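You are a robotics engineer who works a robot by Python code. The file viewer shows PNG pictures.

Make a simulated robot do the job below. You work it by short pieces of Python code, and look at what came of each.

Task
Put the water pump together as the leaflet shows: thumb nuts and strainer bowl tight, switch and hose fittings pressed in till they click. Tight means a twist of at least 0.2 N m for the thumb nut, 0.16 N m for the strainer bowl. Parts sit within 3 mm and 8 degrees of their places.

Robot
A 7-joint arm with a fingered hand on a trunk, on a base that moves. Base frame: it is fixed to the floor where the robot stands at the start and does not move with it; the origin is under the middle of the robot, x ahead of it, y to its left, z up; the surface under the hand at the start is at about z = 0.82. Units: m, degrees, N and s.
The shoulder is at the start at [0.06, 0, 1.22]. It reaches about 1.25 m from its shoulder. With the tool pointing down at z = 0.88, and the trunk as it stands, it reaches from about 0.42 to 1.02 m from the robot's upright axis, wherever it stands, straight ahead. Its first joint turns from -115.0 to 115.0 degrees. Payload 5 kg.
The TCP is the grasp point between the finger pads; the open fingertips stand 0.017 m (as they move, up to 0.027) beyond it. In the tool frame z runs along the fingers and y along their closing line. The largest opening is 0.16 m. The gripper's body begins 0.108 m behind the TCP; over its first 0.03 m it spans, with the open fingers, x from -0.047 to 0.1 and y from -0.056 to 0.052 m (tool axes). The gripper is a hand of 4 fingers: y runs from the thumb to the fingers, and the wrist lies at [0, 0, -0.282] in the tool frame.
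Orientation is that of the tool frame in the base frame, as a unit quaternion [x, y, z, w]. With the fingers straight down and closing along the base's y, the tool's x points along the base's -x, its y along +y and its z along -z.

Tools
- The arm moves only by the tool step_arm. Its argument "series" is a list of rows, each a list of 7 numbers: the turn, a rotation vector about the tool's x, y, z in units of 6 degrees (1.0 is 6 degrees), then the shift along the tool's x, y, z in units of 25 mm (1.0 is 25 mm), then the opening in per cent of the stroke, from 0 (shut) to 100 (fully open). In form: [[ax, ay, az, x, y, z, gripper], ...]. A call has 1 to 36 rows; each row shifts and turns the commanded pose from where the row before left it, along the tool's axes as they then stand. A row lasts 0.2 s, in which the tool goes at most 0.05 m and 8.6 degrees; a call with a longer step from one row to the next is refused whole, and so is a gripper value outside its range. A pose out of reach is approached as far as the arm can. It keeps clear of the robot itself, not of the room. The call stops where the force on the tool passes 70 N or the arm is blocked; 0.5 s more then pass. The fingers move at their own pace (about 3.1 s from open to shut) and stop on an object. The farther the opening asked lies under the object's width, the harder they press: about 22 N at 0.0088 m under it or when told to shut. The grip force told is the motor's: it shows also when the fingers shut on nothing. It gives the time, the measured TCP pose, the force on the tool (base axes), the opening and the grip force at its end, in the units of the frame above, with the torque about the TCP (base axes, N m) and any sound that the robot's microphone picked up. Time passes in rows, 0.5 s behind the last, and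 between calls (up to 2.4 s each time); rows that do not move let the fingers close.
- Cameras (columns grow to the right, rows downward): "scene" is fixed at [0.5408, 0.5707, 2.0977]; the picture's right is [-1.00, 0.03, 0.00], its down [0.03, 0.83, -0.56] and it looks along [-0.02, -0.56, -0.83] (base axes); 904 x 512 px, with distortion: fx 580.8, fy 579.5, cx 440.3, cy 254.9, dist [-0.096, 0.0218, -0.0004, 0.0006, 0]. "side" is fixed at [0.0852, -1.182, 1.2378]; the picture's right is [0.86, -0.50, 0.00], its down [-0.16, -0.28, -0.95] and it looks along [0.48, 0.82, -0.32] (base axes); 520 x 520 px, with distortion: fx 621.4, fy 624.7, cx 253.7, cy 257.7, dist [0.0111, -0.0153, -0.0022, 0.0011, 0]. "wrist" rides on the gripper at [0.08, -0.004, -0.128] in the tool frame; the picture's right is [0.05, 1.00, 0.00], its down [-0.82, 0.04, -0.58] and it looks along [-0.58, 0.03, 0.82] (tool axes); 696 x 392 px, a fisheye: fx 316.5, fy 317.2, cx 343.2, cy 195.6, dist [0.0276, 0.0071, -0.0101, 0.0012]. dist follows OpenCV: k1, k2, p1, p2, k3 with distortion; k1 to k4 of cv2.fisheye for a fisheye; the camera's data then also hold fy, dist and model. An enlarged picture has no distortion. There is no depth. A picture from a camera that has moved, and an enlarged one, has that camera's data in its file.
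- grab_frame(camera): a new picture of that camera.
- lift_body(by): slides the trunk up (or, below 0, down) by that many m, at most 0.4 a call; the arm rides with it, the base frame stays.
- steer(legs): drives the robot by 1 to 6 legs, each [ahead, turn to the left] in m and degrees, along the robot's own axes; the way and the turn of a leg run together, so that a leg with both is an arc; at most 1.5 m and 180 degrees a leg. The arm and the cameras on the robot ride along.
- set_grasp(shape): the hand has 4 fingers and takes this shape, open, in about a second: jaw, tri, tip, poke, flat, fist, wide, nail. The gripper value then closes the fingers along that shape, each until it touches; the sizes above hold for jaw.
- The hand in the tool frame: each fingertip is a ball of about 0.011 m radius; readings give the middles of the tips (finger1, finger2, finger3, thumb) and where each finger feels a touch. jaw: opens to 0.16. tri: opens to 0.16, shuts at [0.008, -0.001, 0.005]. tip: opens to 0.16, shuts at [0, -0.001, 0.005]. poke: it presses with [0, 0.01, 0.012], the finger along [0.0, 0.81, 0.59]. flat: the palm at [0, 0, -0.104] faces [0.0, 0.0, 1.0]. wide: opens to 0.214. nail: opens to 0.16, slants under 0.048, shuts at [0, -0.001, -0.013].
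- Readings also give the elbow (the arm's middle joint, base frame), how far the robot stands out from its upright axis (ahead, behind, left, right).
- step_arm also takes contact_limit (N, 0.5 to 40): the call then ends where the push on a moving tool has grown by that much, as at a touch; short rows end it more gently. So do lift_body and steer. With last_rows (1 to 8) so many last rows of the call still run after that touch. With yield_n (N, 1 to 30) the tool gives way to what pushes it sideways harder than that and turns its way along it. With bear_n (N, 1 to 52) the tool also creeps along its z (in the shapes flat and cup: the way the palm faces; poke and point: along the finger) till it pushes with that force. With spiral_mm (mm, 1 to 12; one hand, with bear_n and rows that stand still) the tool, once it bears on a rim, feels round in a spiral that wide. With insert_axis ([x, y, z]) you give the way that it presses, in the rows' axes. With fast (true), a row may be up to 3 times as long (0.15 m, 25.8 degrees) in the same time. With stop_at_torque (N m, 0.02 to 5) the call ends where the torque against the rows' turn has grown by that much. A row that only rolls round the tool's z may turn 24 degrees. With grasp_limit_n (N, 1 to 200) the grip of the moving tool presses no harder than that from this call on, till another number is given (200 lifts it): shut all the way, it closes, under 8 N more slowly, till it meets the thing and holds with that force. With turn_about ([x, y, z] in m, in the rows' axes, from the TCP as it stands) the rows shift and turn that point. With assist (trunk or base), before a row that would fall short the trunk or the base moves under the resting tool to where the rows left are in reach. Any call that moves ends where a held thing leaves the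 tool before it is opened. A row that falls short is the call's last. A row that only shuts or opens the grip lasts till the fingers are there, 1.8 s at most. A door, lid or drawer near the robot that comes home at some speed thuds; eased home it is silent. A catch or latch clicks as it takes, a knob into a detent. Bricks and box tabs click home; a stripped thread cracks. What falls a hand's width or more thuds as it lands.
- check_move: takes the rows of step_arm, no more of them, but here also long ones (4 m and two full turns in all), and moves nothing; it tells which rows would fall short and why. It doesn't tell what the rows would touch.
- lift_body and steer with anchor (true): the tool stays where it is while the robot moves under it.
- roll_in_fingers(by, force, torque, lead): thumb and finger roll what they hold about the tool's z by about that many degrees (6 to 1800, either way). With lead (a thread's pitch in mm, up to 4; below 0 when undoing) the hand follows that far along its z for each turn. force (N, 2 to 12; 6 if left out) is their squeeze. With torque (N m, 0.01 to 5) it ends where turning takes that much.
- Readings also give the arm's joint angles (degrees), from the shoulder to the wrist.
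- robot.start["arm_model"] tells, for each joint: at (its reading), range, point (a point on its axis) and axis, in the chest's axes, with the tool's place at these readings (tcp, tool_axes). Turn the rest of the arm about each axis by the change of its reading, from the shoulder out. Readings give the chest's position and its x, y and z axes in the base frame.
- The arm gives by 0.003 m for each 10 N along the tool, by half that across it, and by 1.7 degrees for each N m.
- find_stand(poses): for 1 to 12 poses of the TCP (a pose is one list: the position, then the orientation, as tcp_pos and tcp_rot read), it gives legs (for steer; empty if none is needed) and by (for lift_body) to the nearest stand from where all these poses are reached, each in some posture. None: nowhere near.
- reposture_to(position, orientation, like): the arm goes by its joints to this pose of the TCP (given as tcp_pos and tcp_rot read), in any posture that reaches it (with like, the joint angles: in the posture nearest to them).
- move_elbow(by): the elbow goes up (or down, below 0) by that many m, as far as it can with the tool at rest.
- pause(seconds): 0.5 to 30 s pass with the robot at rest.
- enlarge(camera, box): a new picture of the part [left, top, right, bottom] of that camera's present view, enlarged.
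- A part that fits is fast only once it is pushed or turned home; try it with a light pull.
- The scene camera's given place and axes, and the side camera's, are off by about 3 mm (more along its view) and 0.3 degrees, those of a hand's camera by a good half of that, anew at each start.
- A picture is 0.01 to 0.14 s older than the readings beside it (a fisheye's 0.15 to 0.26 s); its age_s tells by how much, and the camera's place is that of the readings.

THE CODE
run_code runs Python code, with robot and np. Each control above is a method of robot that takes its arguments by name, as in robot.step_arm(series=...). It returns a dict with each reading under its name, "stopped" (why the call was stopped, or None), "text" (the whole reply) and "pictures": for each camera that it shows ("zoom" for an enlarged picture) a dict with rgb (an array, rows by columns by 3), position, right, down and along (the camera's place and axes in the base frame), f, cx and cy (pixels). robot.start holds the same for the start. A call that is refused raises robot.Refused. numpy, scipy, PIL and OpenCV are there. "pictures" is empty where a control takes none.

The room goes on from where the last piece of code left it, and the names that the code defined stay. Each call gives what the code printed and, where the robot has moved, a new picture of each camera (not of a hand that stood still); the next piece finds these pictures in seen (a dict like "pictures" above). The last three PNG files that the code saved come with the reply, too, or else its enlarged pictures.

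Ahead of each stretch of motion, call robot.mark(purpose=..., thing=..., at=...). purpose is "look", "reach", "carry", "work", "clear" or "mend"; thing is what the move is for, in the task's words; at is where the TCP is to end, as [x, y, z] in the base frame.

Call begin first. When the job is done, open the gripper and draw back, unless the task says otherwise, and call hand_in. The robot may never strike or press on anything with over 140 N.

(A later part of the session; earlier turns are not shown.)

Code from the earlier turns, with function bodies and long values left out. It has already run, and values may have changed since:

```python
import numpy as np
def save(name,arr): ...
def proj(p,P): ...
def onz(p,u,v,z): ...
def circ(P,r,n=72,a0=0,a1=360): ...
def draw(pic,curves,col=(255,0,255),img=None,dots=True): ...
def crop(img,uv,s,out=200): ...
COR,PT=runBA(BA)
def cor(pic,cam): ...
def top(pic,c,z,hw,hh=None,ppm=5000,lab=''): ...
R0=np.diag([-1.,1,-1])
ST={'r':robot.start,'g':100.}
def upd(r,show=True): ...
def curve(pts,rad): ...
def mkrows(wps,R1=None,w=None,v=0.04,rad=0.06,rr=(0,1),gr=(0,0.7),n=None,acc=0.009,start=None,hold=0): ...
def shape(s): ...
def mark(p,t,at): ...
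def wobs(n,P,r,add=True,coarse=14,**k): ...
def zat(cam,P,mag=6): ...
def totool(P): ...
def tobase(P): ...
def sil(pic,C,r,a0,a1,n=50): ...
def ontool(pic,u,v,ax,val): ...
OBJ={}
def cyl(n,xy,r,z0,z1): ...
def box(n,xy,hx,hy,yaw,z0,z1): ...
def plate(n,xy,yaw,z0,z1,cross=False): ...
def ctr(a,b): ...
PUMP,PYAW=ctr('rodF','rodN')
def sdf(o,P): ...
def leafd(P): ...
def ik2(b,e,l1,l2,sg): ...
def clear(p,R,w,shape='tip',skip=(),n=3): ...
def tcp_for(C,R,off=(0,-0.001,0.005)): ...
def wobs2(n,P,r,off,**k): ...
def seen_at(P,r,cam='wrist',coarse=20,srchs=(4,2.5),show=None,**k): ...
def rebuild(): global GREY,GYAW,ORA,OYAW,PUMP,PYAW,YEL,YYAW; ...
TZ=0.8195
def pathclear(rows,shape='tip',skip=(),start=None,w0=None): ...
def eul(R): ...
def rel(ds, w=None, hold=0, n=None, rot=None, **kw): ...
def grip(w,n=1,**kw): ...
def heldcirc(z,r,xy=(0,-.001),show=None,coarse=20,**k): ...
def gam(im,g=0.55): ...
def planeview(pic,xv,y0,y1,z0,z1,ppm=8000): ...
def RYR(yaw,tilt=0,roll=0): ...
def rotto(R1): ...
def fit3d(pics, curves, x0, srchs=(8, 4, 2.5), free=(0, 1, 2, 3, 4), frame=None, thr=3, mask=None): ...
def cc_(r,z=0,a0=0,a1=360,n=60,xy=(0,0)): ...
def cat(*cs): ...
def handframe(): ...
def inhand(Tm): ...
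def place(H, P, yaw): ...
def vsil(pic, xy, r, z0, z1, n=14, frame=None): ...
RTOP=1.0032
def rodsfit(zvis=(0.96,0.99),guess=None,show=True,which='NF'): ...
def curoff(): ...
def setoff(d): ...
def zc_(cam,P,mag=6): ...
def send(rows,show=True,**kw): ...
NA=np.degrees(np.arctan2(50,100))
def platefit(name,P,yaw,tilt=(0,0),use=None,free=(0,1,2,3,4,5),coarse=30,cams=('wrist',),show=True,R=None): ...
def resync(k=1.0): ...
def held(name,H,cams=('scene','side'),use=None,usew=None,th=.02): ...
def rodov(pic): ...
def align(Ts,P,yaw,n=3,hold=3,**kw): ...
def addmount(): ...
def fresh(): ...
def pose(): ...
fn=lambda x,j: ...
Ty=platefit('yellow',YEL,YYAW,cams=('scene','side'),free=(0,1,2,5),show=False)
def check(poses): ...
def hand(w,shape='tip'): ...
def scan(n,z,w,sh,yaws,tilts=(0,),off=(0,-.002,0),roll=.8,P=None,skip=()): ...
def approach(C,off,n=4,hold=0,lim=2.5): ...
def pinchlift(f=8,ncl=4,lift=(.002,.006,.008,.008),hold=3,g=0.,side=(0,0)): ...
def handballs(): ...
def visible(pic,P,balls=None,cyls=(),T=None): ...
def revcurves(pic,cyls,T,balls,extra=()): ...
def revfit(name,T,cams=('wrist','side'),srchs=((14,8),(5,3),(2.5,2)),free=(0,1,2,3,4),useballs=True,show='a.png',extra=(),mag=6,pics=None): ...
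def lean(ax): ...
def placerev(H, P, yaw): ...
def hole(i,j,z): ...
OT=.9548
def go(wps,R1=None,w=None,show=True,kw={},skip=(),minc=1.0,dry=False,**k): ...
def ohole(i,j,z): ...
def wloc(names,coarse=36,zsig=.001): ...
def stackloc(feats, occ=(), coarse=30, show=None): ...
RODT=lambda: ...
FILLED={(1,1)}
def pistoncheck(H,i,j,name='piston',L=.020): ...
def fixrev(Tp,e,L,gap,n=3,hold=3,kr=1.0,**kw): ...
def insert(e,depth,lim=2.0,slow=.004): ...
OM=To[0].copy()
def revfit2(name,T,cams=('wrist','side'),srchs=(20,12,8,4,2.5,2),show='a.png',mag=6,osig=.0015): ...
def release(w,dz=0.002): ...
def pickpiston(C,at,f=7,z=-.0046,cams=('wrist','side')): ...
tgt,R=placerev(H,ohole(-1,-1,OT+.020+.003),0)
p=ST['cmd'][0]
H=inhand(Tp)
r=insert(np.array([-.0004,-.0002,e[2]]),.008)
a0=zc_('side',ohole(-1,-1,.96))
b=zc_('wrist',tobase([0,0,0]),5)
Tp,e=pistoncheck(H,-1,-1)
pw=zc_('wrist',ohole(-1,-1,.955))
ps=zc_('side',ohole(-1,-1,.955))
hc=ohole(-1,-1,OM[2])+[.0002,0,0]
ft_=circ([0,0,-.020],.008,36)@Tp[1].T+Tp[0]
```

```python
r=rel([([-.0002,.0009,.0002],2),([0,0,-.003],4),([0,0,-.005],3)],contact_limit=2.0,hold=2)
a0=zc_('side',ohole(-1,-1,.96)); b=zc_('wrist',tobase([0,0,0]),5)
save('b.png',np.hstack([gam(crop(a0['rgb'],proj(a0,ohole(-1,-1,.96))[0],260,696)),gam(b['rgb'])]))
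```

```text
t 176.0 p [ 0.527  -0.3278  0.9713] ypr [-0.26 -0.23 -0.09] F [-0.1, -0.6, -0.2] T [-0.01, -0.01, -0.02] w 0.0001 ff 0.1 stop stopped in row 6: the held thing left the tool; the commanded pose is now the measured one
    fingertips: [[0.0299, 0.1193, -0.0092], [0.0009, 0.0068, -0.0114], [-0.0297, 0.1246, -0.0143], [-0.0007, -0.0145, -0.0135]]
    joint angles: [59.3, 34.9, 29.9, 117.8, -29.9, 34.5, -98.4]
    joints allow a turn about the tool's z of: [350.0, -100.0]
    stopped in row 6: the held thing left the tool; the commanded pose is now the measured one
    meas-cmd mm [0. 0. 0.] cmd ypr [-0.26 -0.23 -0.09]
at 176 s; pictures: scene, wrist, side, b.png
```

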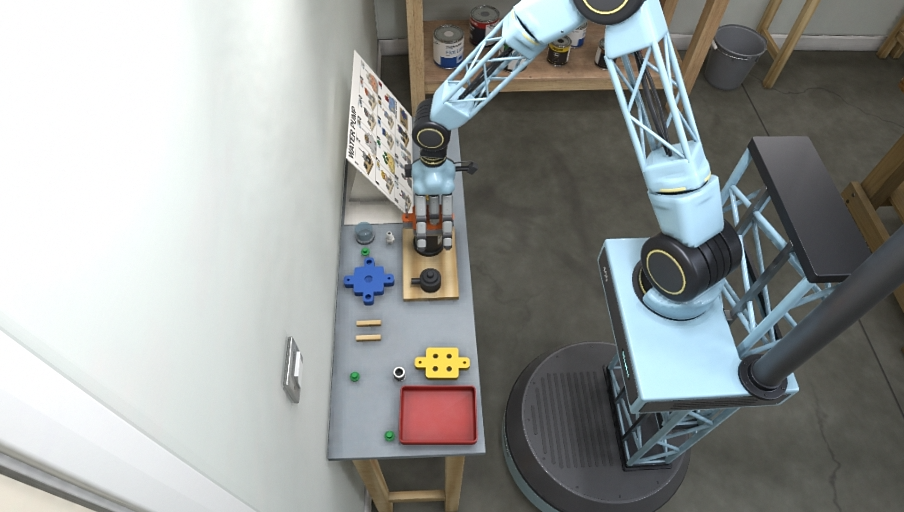

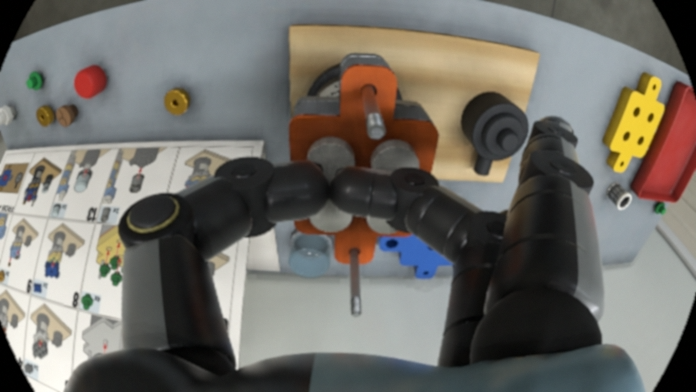

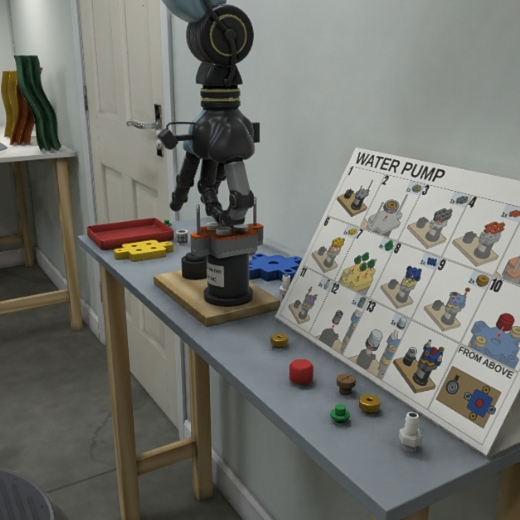

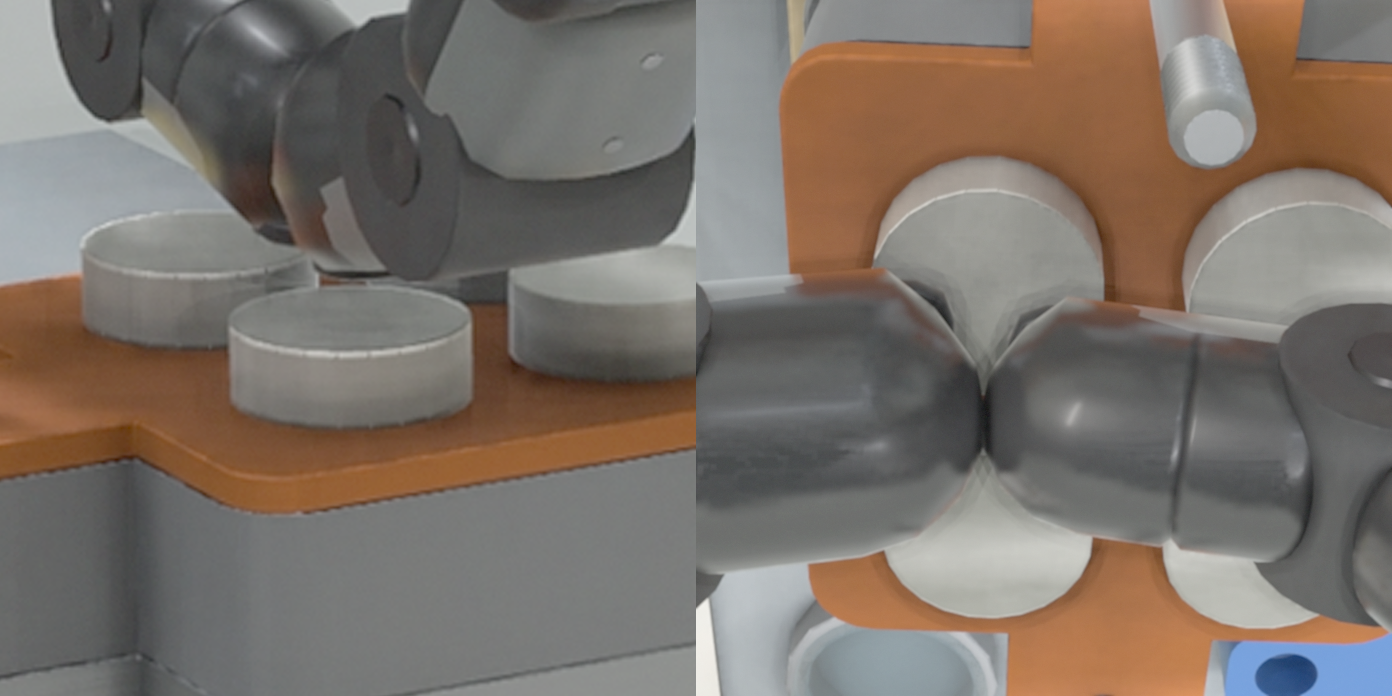

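```python
FILLED.add((-1,-1)); OBJ['p4']=[]; cyl('p4',ohole(-1,-1,0),.012,.955,.963)
zt=zc_('scene',[.53,.09,.84],4); print([onz(zt,*u,.8445) for u in ()])
save('a.png',top(zt,[.53,.06],.8445,.09,.11,ppm=4000))
YEL=Ty[0].copy(); YYAW=eul(Ty[1]@R0)[0]; plate('yellow',YEL,YYAW,TZ,.8362)
for nm,dy,w in(('notch',90-NA,.105),('ears',90,.140),('notch2',-90-NA,.105)):
  for roll in(1,3):
    R=RYR(YYAW+dy,0,roll); p=tcp_for([*YEL[:2],TZ+.0135],R,(0,-.002,.005))
    Rp=RYR(PYAW+dy,0,roll); pp=tcp_for([*PUMP[:2],.955+.0135],Rp,(0,-.002,.005))
    print(nm,roll,clear(p,R,w,'tip+',n=3,skip=['yellow']),clear(pp,Rp,w-.015,'tip+',n=3))
```

```text
[]
notch 1 [(-12.3, 'tray'), (1.7, 'trayfloor'), (41.1, 'screen')] [(5.5, 'orange'), (7.9, 'grey'), (9.1, 'rodF')]
notch 3 [(-12.4, 'tray'), (5.1, 'trayfloor'), (40.8, 'screen')] [(4.0, 'orange'), (6.4, 'grey'), (9.1, 'rodF')]
ears 1 [(2.4, 'screen'), (24.5, 'tray'), (32.4, 'trayfloor')] [(3.7, 'orange'), (5.5, 'rodF'), (6.3, 'grey')]
ears 3 [(1.0, 'screen'), (24.4, 'tray'), (33.5, 'trayfloor')] [(1.6, 'orange'), (4.1, 'grey'), (5.4, 'rodF')]
notch2 1 [(11.0, 'tray'), (22.6, 'screen'), (24.8, 'trayfloor')] [(5.5, 'orange'), (7.9, 'grey'), (9.1, 'rodN')]
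notch2 3 [(9.5, 'tray'), (22.5, 'screen'), (24.3, 'trayfloor')] [(4.0, 'orange'), (6.4, 'grey'), (9.1, 'rodN')]
at 176 s; pictures: a.png
```

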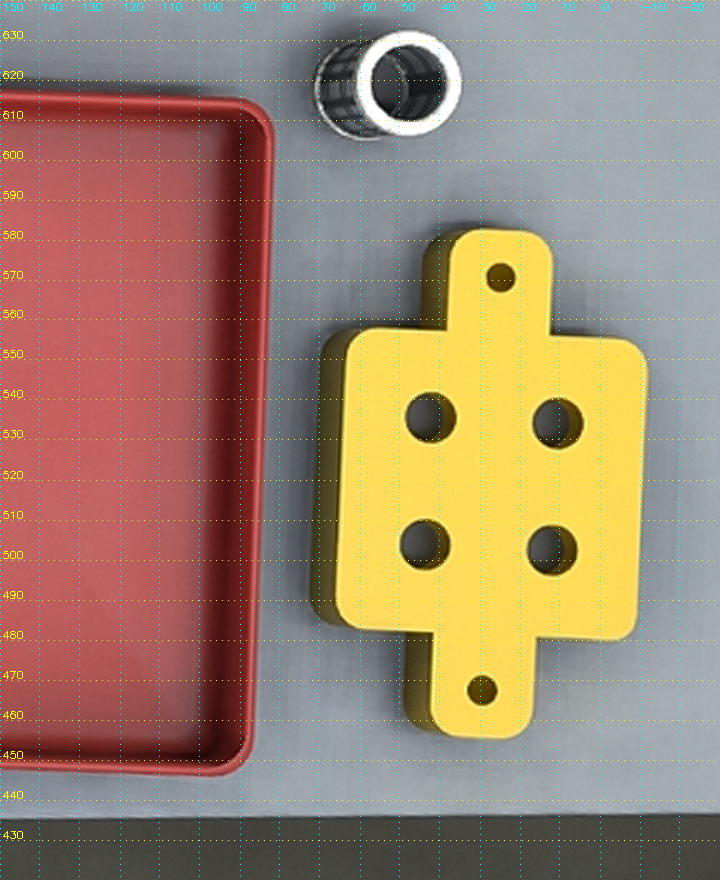

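```python
import inspect
print(list(OBJ.keys()))
print(pose(), ST['cmd'])
s=robot.grab_frame(camera='scene')['pictures']['scene']; t=robot.grab_frame(camera='side')['pictures']['side']
save('a.png',s['rgb']); save('b.png',t['rgb'])
```

```text
['grey', 'yellow', 'orange', 'blue', 'pA', 'pB', 'pC', 'pD', 'brown', 'g1', 'g2', 'g3', 'g4', 'nut1', 'nut2', 'fitA', 'fitB', 'red', 'screen', 'cam', 'bowl', 'bar1', 'bar2', 'tray', 'base', 'motor', 'flange', 'rodN', 'rodF', 'strainer', 'wall', 'lightswitch', 'trayfloor', 'p1', 'p2', 'p3', 'p4']
(array([ 0.527 , -0.3278,  0.9713]), array([[-1.    ,  0.0045,  0.0039],
       [ 0.0045,  1.    , -0.0017],
       [-0.0039, -0.0017, -1.    ]])) (array([ 0.527 , -0.3278,  0.9713]), array([[-1.    ,  0.0045,  0.0039],
       [ 0.0045,  1.    , -0.0017],
       [-0.0039, -0.0017, -1.    ]]))
at 176 s; pictures: a.png, b.png
```

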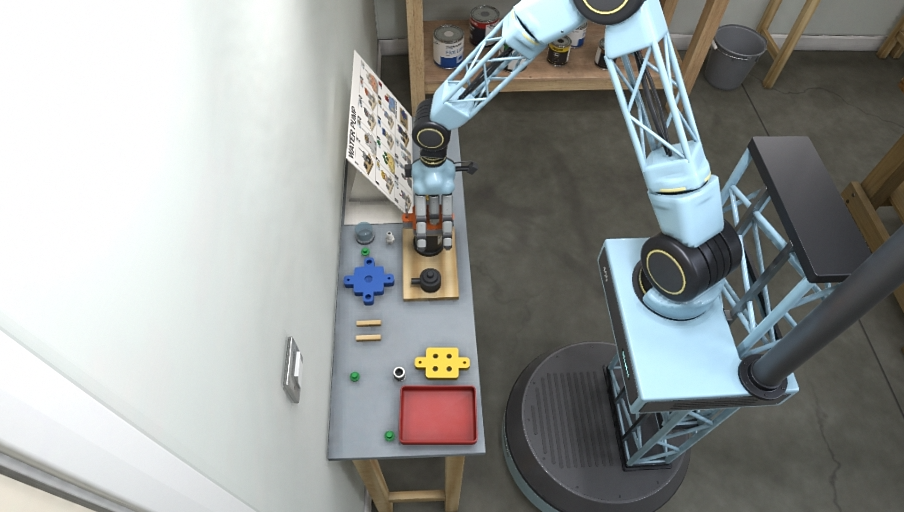

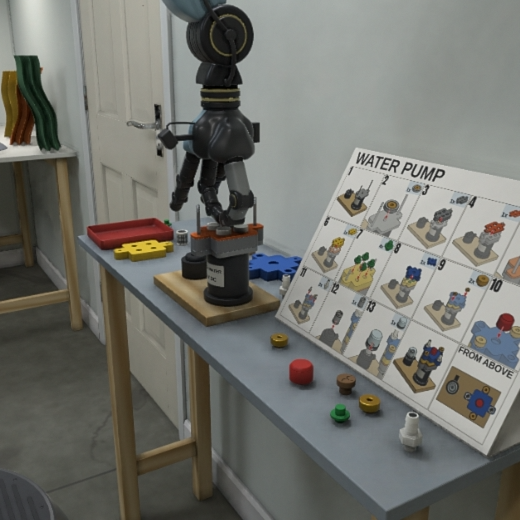

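```python
z1=robot.enlarge(camera='side',box=[290,190,420,320])['pictures']['zoom']
z2=robot.enlarge(camera='side',box=[390,220,520,350])['pictures']['zoom']
z3=robot.enlarge(camera='side',box=[380,300,520,440])['pictures']['zoom']
save('a.png',gam(z1['rgb'],.8)); save('b.png',gam(z2['rgb'],.8)); save('c.png',gam(z3['rgb'],.8))
```

```text
at 176 s; pictures: a.png, b.png, c.png
```

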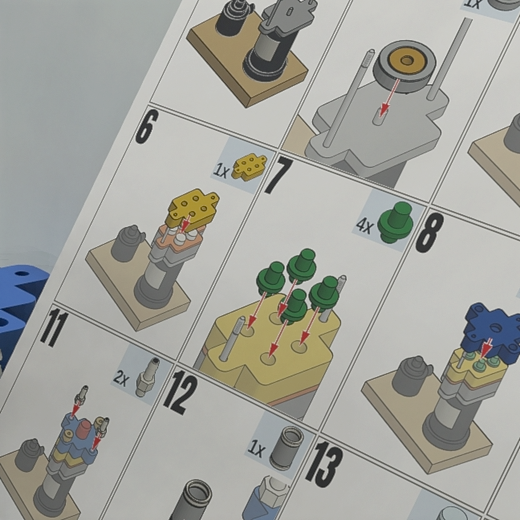

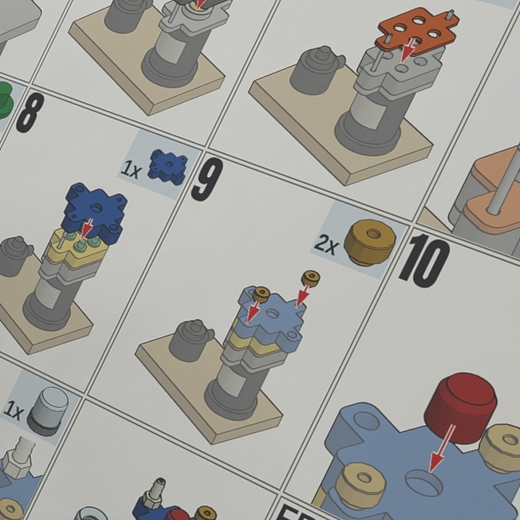

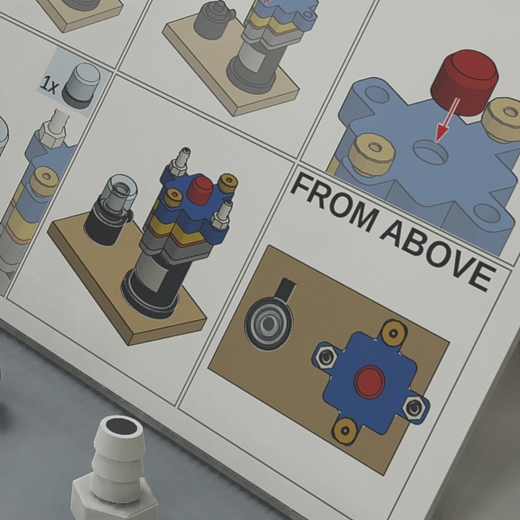

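```python
print(YEL,YYAW,NA,TZ)
Ry=RYR(YYAW-NA-90,0,0); print(eul(Ry))
for roll in (-1,0,1):
    R_=RYR(YYAW-NA-90,0,roll); p_=np.array([YEL[0],YEL[1],.838]); 
    print(roll,'finger',p_+R_@[0,.0555,.006],'thumb',p_+R_@[0,-.0575,.004],clear(p_,R_,.105,'nail',skip=['yellow'],n=4),clear(p_,R_,.088,'nail+',skip=['yellow'],n=4))
Ry=RYR(YYAW-NA-90,0,1)
p0=ST['cmd'][0]
rows=go([p0+[0,0,.075],[.53,-.2,1.05],[YEL[0],YEL[1]-.02,.96],[YEL[0],YEL[1],.885]],Ry,w=.105,rr=(.14,.95),gr=(.2,.9),rad=.05,hold=3,dry=True,skip=['p1','p2','p3','p4'])
```

```text
[0.5189 0.0237 0.8362] -2.59 26.56505117707799 0.8195
[-119.16    0.      0.  ]
-1 finger [ 0.5672 -0.0033  0.831 ] thumb [0.4686 0.0517 0.835 ] [(11.9, 'tray'), (24.6, 'trayfloor'), (31.0, 'screen'), (33.3, 'bar1')] [(15.3, 'tray'), (21.7, 'screen'), (28.4, 'trayfloor'), (33.3, 'bar1')]
0 finger [ 0.5673 -0.0033  0.832 ] thumb [0.4687 0.0517 0.834 ] [(11.0, 'tray'), (24.2, 'trayfloor'), (31.7, 'screen'), (34.3, 'bar1')] [(14.6, 'tray'), (21.7, 'screen'), (28.2, 'trayfloor'), (34.3, 'bar1')]
1 finger [ 0.5674 -0.0034  0.833 ] thumb [0.4687 0.0517 0.833 ] [(10.2, 'tray'), (23.9, 'trayfloor'), (32.4, 'screen'), (35.5, 'bar1')] [(13.9, 'tray'), (21.8, 'screen'), (28.0, 'trayfloor'), (35.5, 'bar1')]
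rows 26 target [0.5189 0.0237 0.885 ] clear [(19.3, 'orange', 0), (22.4, 'grey', 0), (23.5, 'rodN', 0), (31.7, 'yellow', 22)]
every row is in reach
fingertips at the last pose, as now bent (base frame): [[0.639, -0.007, 0.895], [0.526, 0.021, 0.896], [0.614, -0.062, 0.9], [0.508, 0.032, 0.898]]
at 176 s; pictures: scene, wrist, side
```

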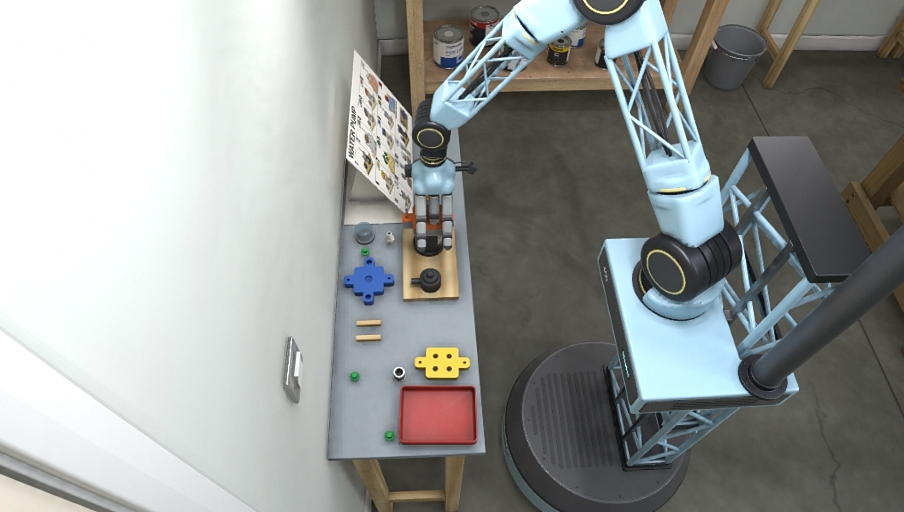

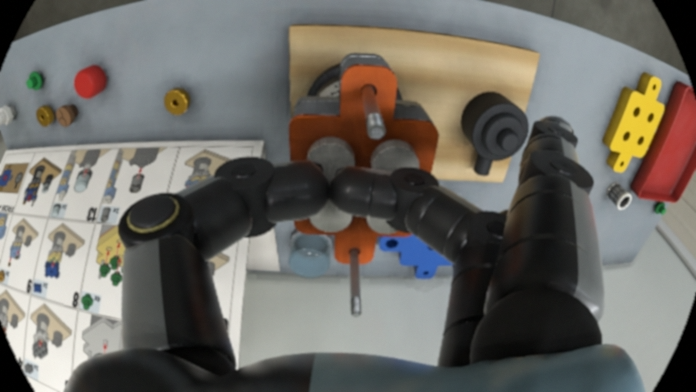

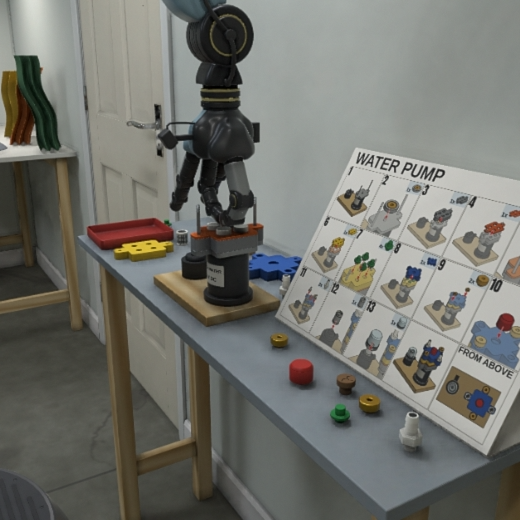

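```python
mark('reach','yellow valve plate',[YEL[0],YEL[1],.838])
r=go([p0+[0,0,.075],[.53,-.2,1.05],[YEL[0],YEL[1]-.02,.96],[YEL[0],YEL[1],.875]],Ry,w=.105,rr=(.14,.95),gr=(.2,.9),rad=.05,hold=3,skip=['p1','p2','p3','p4'])
Ty=platefit('yellow',YEL,YYAW,free=(0,1,2,5))
print(r['fingertips'] if 'fingertips' in r else r.keys())
```

```text
rows 26 target [0.5189 0.0237 0.875 ] clear [(19.3, 'orange', 0), (22.0, 'yellow', 22), (22.4, 'grey', 0), (23.5, 'rodN', 0)]
t 181.5 p [0.5207 0.0267 0.8756] ypr [-119.3    0.1    1.2] F [0.1, 0.6, -0.6] T [-0.01, -0.04, 0.0] w 0.1017 ff 0.1 stop None
    mean force: [0.13, 0.27, -0.13]
    fingertips: [[0.0297, 0.1255, -0.0154], [0.0001, 0.0629, 0.0062], [-0.0297, 0.1246, -0.0143], [-0.0005, -0.0642, 0.0034]]
    joint angles: [-4.0, 35.7, -0.4, 133.4, -2.2, 9.9, 35.2]
    joints allow a turn about the tool's z of: [210.0, -270.0]
    meas-cmd mm [1.8 3.  0.6] cmd ypr [-119.16    0.      1.  ]
yellow fit [0.5206 0.0254 0.8364] [ 0.    0.   -2.63] q 0.96 n 6
[[0.0297, 0.1255, -0.0154], [0.0001, 0.0629, 0.0062], [-0.0297, 0.1246, -0.0143], [-0.0005, -0.0642, 0.0034]]
at 182 s; pictures: scene, wrist, side, a.png
```

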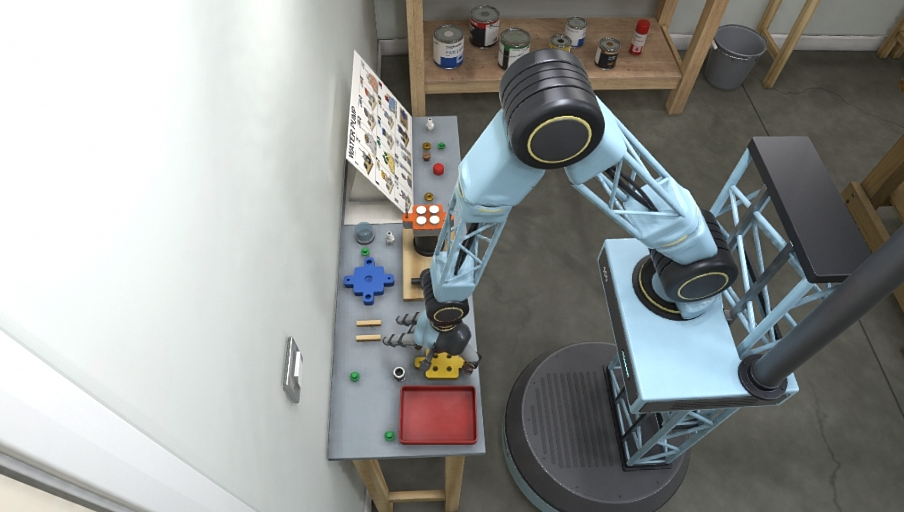

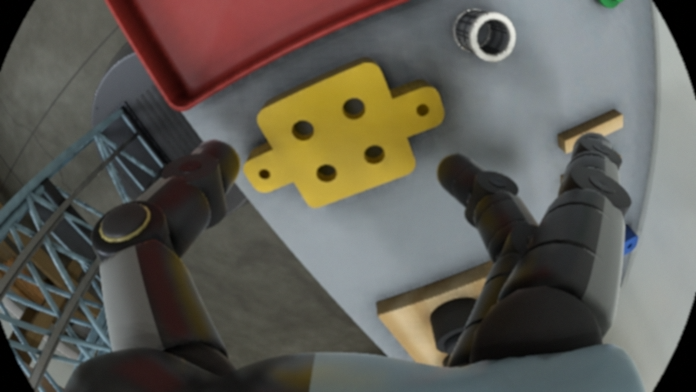

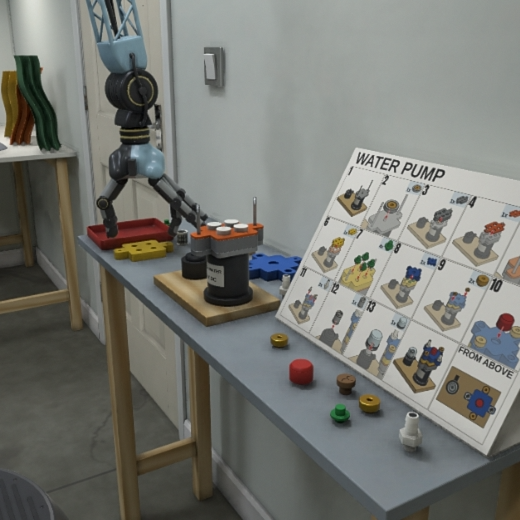

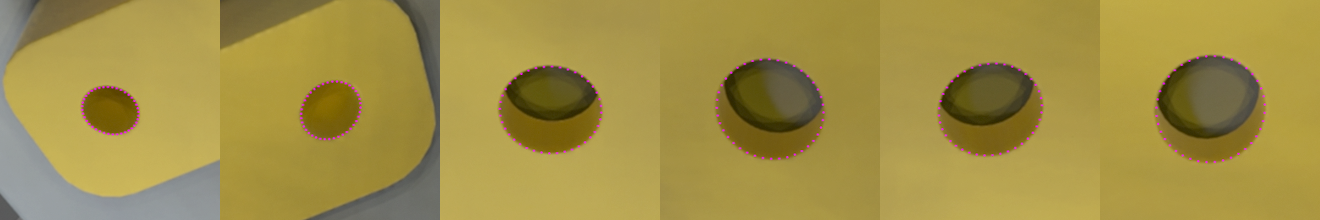

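```python
p,R=pose(); d=Ty[0]+[0,0,.0012]-p; print(d)
r=rel([(np.r_[d[:2],d[2]*.5],4),([0,0,d[2]*.5],4)],contact_limit=3,hold=3)
Ty2=platefit('yellow',Ty[0],YYAW,free=(0,1,2,5)); print(inhand(Ty2)[0])
```

```text
[-0.     -0.0012 -0.038 ]
t 183.9 p [0.5207 0.0241 0.8394] ypr [-119.35    0.      1.02] F [0.4, 0.3, 1.4] T [0.04, 0.14, 0.01] w 0.1042 ff 0.0 stop stopped in row 10: the force on the tool changed by as much as was asked; the commanded pose now lies on the row's line, as far along as the tool got
    mean force: [0.84, -1.35, 7.1]
    fingertips: [[0.0297, 0.1255, -0.0154], [0.0001, 0.0629, 0.0062], [-0.0297, 0.1246, -0.0143], [-0.0002, -0.0648, 0.0041]]
    touch: [-, -, -, [-0.0006, -0.0733, 0.0167]]
    joint angles: [-3.6, 40.6, -0.4, 132.4, -2.2, 6.2, 34.8]
    joints allow a turn about the tool's z of: [210.0, -280.0]
    stopped in row 10: the force on the tool changed by as much as was asked; the commanded pose now lies on the row's line, as far along as the tool got
    meas-cmd mm [1.8 1.6 0. ] cmd ypr [-119.16    0.      1.  ]
  skip wrist (0.016, -0.016) 0.54
yellow fit [0.5197 0.0263 0.8374] [ 0.    0.   -2.64] q 0.97 n 5
[ 0.0015 -0.0019  0.0019]
at 184 s; pictures: scene, wrist, side, a.png
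```

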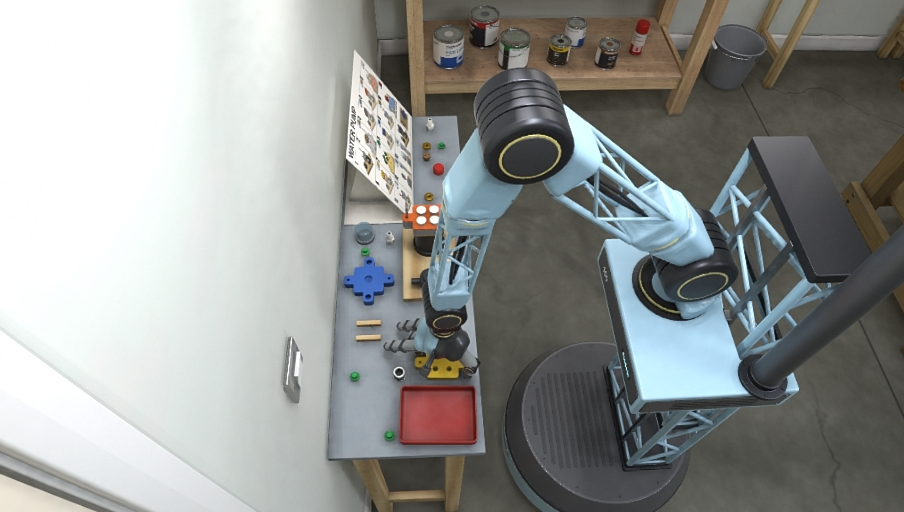

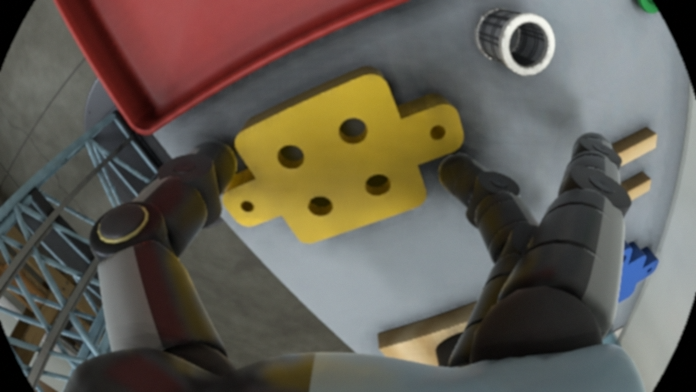

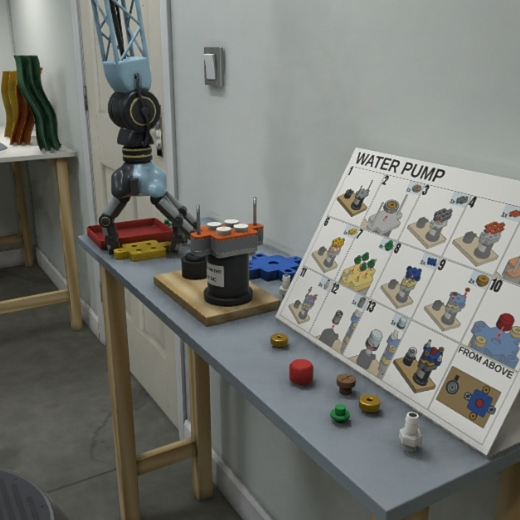

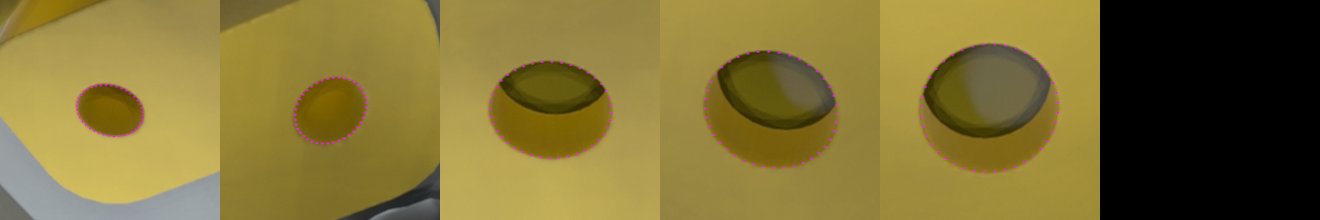

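```python
mark('carry','yellow valve plate',[PUMP[0],PUMP[1],.974])
R=ST['cmd'][1]; g=.072/.0016
up=lambda z,g: [0,0,0]+[float(v) for v in R.T@np.array([0,0,z])/.025]+[g]
rows=[[0,0,0,.0012/.025,-.0015/.025,-.0007/.025,.097/.0016]]+[up(-.00003,g)]*5+[up(z,g) for z in (.002,.005,.008,.008)]+[up(0,g)]*3
r=send(rows,grasp_limit_n=22)
p,R=pose(); Ty3=platefit('yellow',p+R@[0,0,.002],YYAW); Hy=inhand(Ty3); print(Hy[0], eul(Ty3[1]@R0))
```

```text
t 187.3 p [0.5188 0.0255 0.8633] ypr [-119.33    0.09    1.2 ] F [0.2, -0.6, -0.6] T [0.03, 0.01, -0.04] w 0.0911 ff 21.6 stop None
    mean force: [0.08, -0.29, -0.71]
    fingertips: [[0.0301, 0.0946, 0.0046], [-0.0003, 0.0469, 0.0067], [-0.0302, 0.0945, 0.0036], [-0.0006, -0.0549, 0.0033]]
    touch: [-, [-0.0004, 0.041, 0.0064], -, [0.0017, -0.048, 0.0038]]
    joint angles: [-3.9, 37.4, -0.5, 133.2, -1.9, 8.3, 34.8]
    joints allow a turn about the tool's z of: [210.0, -270.0]
    meas-cmd mm [0.7 1.2 0.4] cmd ypr [-119.16    0.      1.  ]
yellow fit [0.516  0.0272 0.8617] [ 0.68 -0.04 -3.58] q 0.93 n 6
[ 0.0001 -0.0034  0.0015] [-3.58 -0.04  0.68]
at 187 s; pictures: scene, wrist, side, a.png
```

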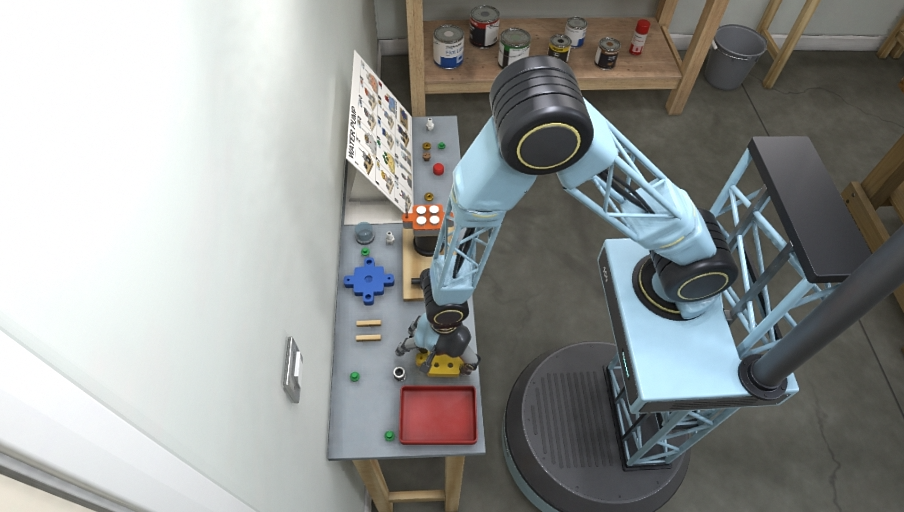

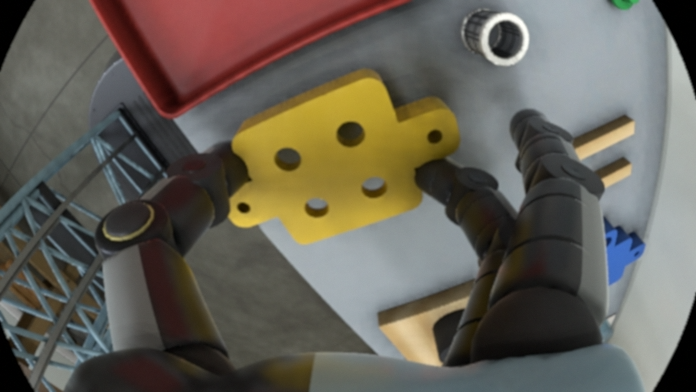

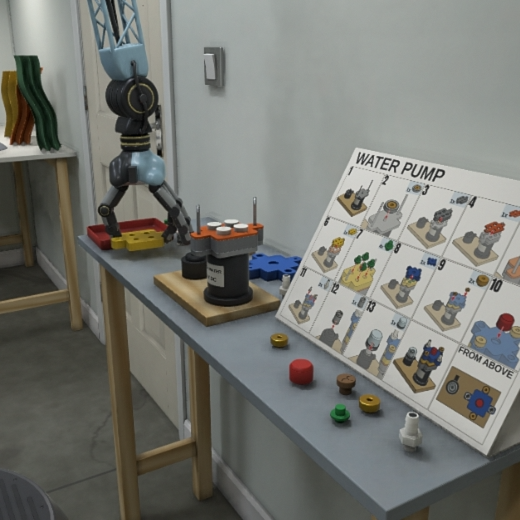

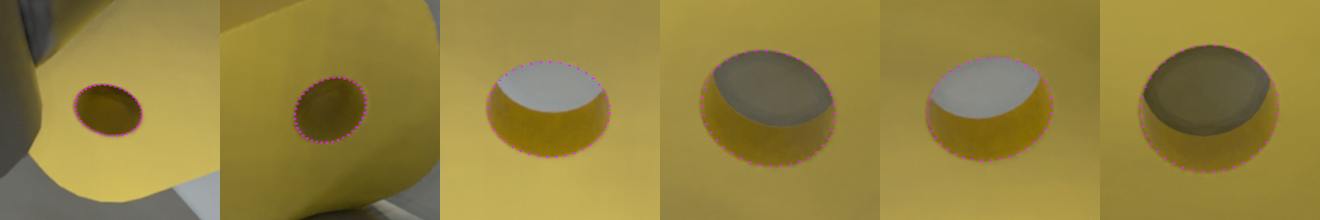

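```python
OBJ['yellow']=[]
CY=(PT['rodN']+PT['rodF'])/2
pt,Rt=place(Hy,[CY[0],CY[1],RTOP+.0165+.005],PYAW); print(pt,eul(Rt))
p0=ST['cmd'][0]
r=go([p0+[0,-.01,.08],[.535,-.16,1.055],pt+[0,0.01,.028],pt],Rt,rad=.05,hold=3,rr=(.1,.8))
Ts,e=held('yellow',Hy,th=.0165)
```

```text
[ 0.5444 -0.3176  1.0263] [-115.4    -0.54    1.46]
rows 19 target [ 0.5444 -0.3176  1.0263] clear [(14.3, 'rodN', 15), (18.2, 'rodF', 15), (23.1, 'tray', 0), (24.3, 'screen', 0)]
t 191.2 p [ 0.5426 -0.3146  1.0275] ypr [-115.57   -0.71    1.44] F [0.0, -0.3, -1.2] T [0.0, 0.01, -0.03] w 0.0912 ff 22.1 stop None
    mean force: [0.22, -0.04, -1.13]
    fingertips: [[0.0301, 0.0946, 0.0046], [-0.0003, 0.0469, 0.0067], [-0.0302, 0.0945, 0.0036], [-0.0006, -0.0549, 0.0033]]
    touch: [-, [0.0006, 0.041, 0.0066], -, [0.0011, -0.0481, 0.0037]]
    joint angles: [31.7, 26.1, -1.3, 117.0, 0.1, 35.4, -7.4]
    joints allow a turn about the tool's z of: [230.0, -220.0]
    meas-cmd mm [-1.8  3.   1.2] cmd ypr [-115.4    -0.54    1.46]
yellow fit [ 0.5398 -0.3129  1.026 ] [0.16 0.1  0.08] q 0.99 n 6
  skip scene (-0.052, 0) 0.39
yellow fit [ 0.5409 -0.3147  1.0243] [0.16 0.1  0.01] q 0.95 n 11
off [-1.2  1.9  1.7] true-cmd [-0.7  1.1 -0.4]
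hole bottoms - rod tips mm [[-0.55  1.62  4.77]
 [-0.56  1.    4.56]]
at 191 s; pictures: scene, wrist, side, a.png
```

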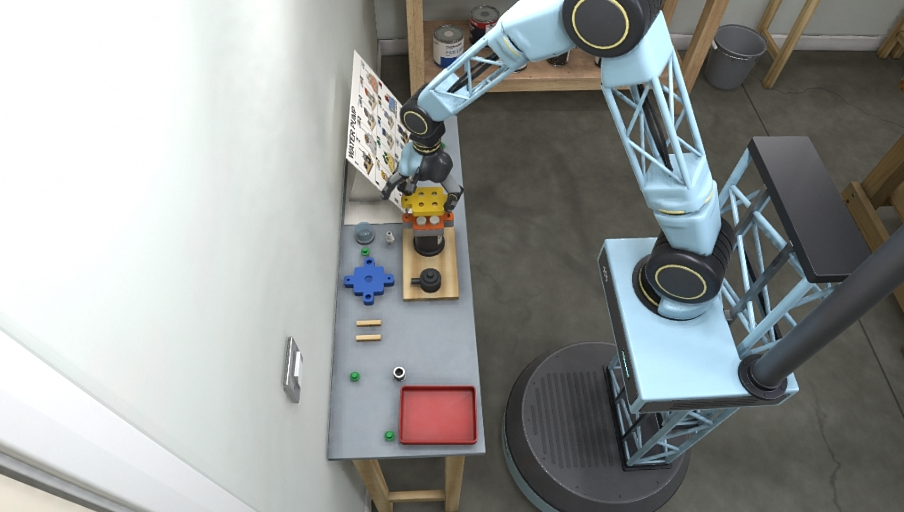

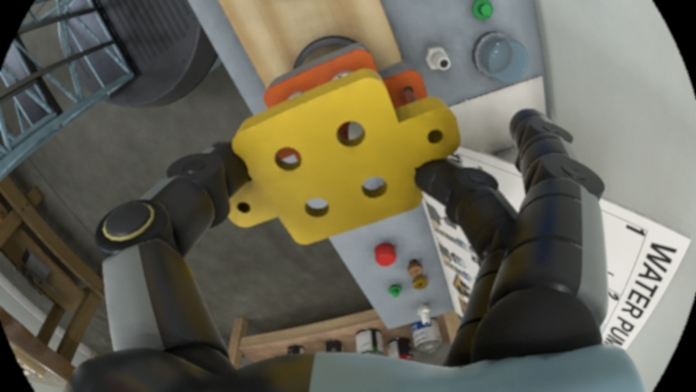

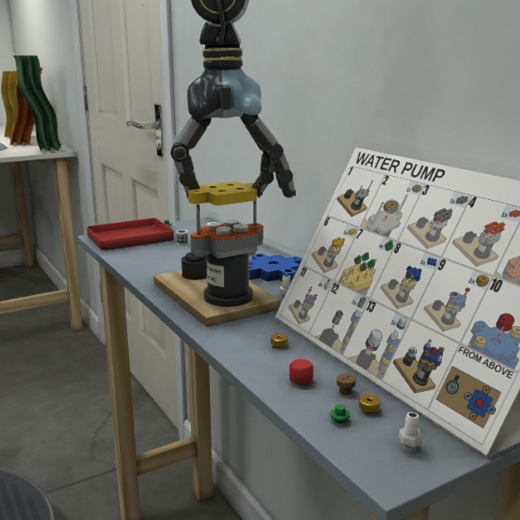

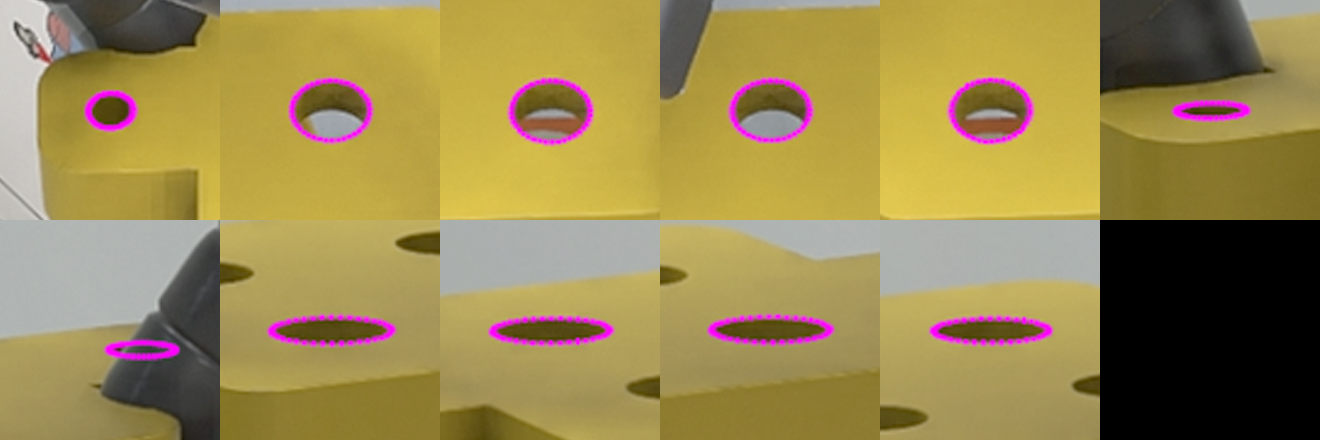

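```python
r=align(Ts,[CY[0],CY[1]+.0001,RTOP+.0165+.0015],PYAW)
Ts,e=held('yellow',Hy,th=.0165,use=[0,1,2,3,4])
```

```text
shift mm [ 0.53 -1.14 -3.14] turn [-0.16 -0.1   0.34]
t 192.6 p [ 0.5435 -0.3171  1.0229] ypr [-115.26   -0.48    1.63] F [-0.4, 0.5, -1.0] T [0.01, -0.01, -0.03] w 0.0912 ff 22.1 stop None
    mean force: [0.06, 0.29, -0.58]
    fingertips: [[0.0301, 0.0946, 0.0046], [-0.0003, 0.0469, 0.0067], [-0.0302, 0.0945, 0.0036], [-0.0006, -0.0549, 0.0033]]
    touch: [-, [-0.0002, 0.0404, 0.0054], -, [0.0015, -0.048, 0.0035]]
    joint angles: [32.2, 26.6, -1.1, 116.9, 0.3, 34.9, -8.1]
    joints allow a turn about the tool's z of: [230.0, -220.0]
    meas-cmd mm [-1.5  1.6 -0.2] cmd ypr [-115.07   -0.64    1.62]
yellow fit [ 0.5407 -0.3154  1.0215] [ 0.06 -0.03  0.38] q 0.98 n 6
  skip scene (-0.052, 0) 0.53
  skip side (0.052, 0) 0.46
yellow fit [ 0.5414 -0.318   1.0204] [ 0.06 -0.03  0.27] q 1.0 n 8
off [-0.7  2.6  1. ] true-cmd [-0.8 -1.  -1.3]
hole bottoms - rod tips mm [[-0.1  -1.9   0.75]
 [-0.1  -2.04  0.77]]
at 193 s; pictures: scene, wrist, side, a.png
```

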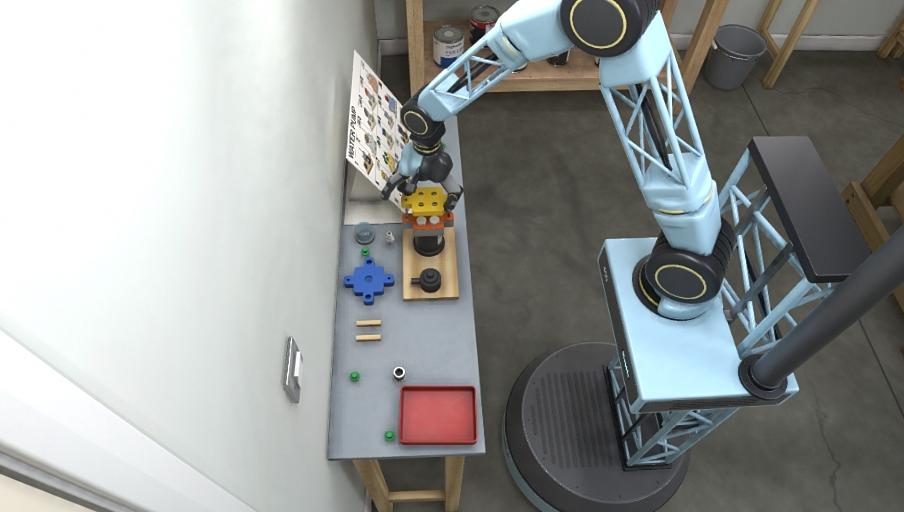

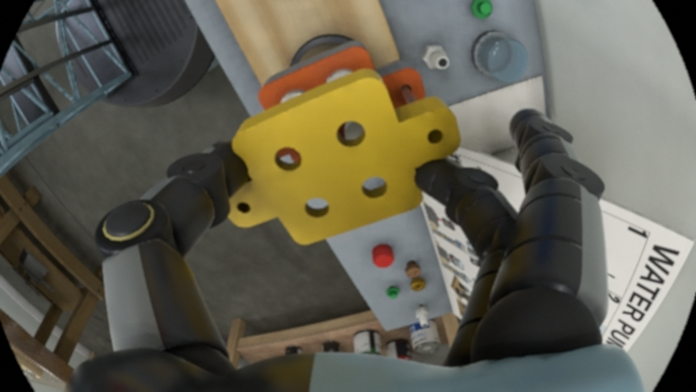

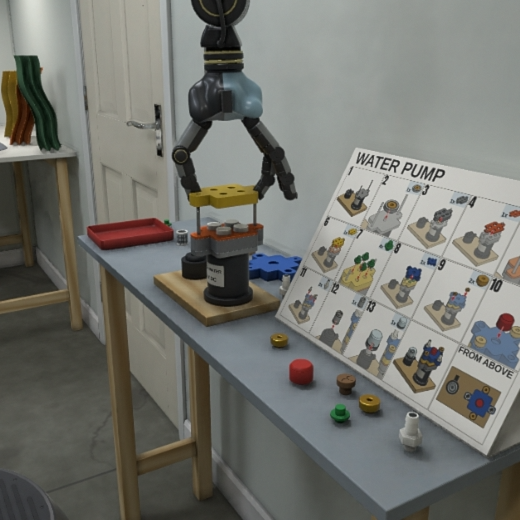

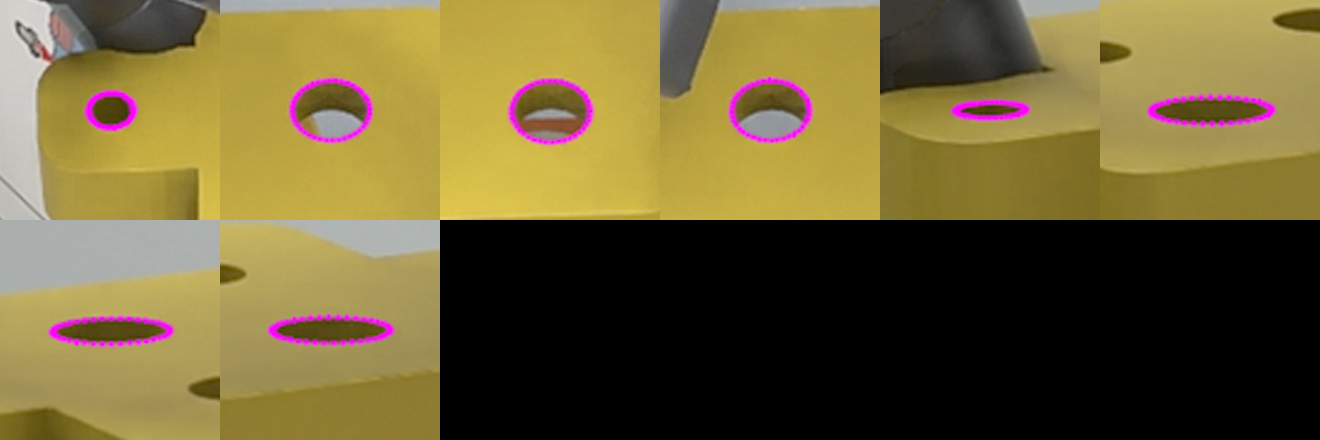

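```python
r=rel([([0.0001,.0013,0],2)],hold=2)
Ts,e=held('yellow',Hy,th=.0165,use=[0,1,2,3,4])
```

```text
t 193.5 p [ 0.5444 -0.316   1.0222] ypr [-115.27   -0.53    1.61] F [0.2, -0.2, -1.1] T [0.01, -0.07, -0.01] w 0.0912 ff 21.7 stop None
    mean force: [0.08, -0.03, -1.03]
    fingertips: [[0.0301, 0.0946, 0.0046], [-0.0003, 0.0469, 0.0067], [-0.0302, 0.0945, 0.0036], [-0.0006, -0.0549, 0.0033]]
    touch: [-, [0.0003, 0.0407, 0.0061], -, [0.0015, -0.0473, 0.0034]]
    joint angles: [32.0, 26.5, -1.1, 116.9, 0.3, 34.9, -7.9]
    joints allow a turn about the tool's z of: [230.0, -220.0]
    meas-cmd mm [-0.7  1.4 -1. ] cmd ypr [-115.07   -0.64    1.62]
yellow fit [ 0.5416 -0.3143  1.0207] [ 0.2  -0.08  0.35] q 0.99 n 6
  skip scene (-0.052, 0) 0.53
  skip side (0.052, 0) 0.51
yellow fit [ 0.5424 -0.3165  1.0206] [ 0.2  -0.08  0.34] q 1.0 n 8
off [-0.8  2.2  0.1] true-cmd [ 0.1 -0.8 -1. ]
hole bottoms - rod tips mm [[ 0.91 -0.42  0.9 ]
 [ 0.9  -0.43  1.01]]
at 194 s; pictures: scene, wrist, side, a.png
```

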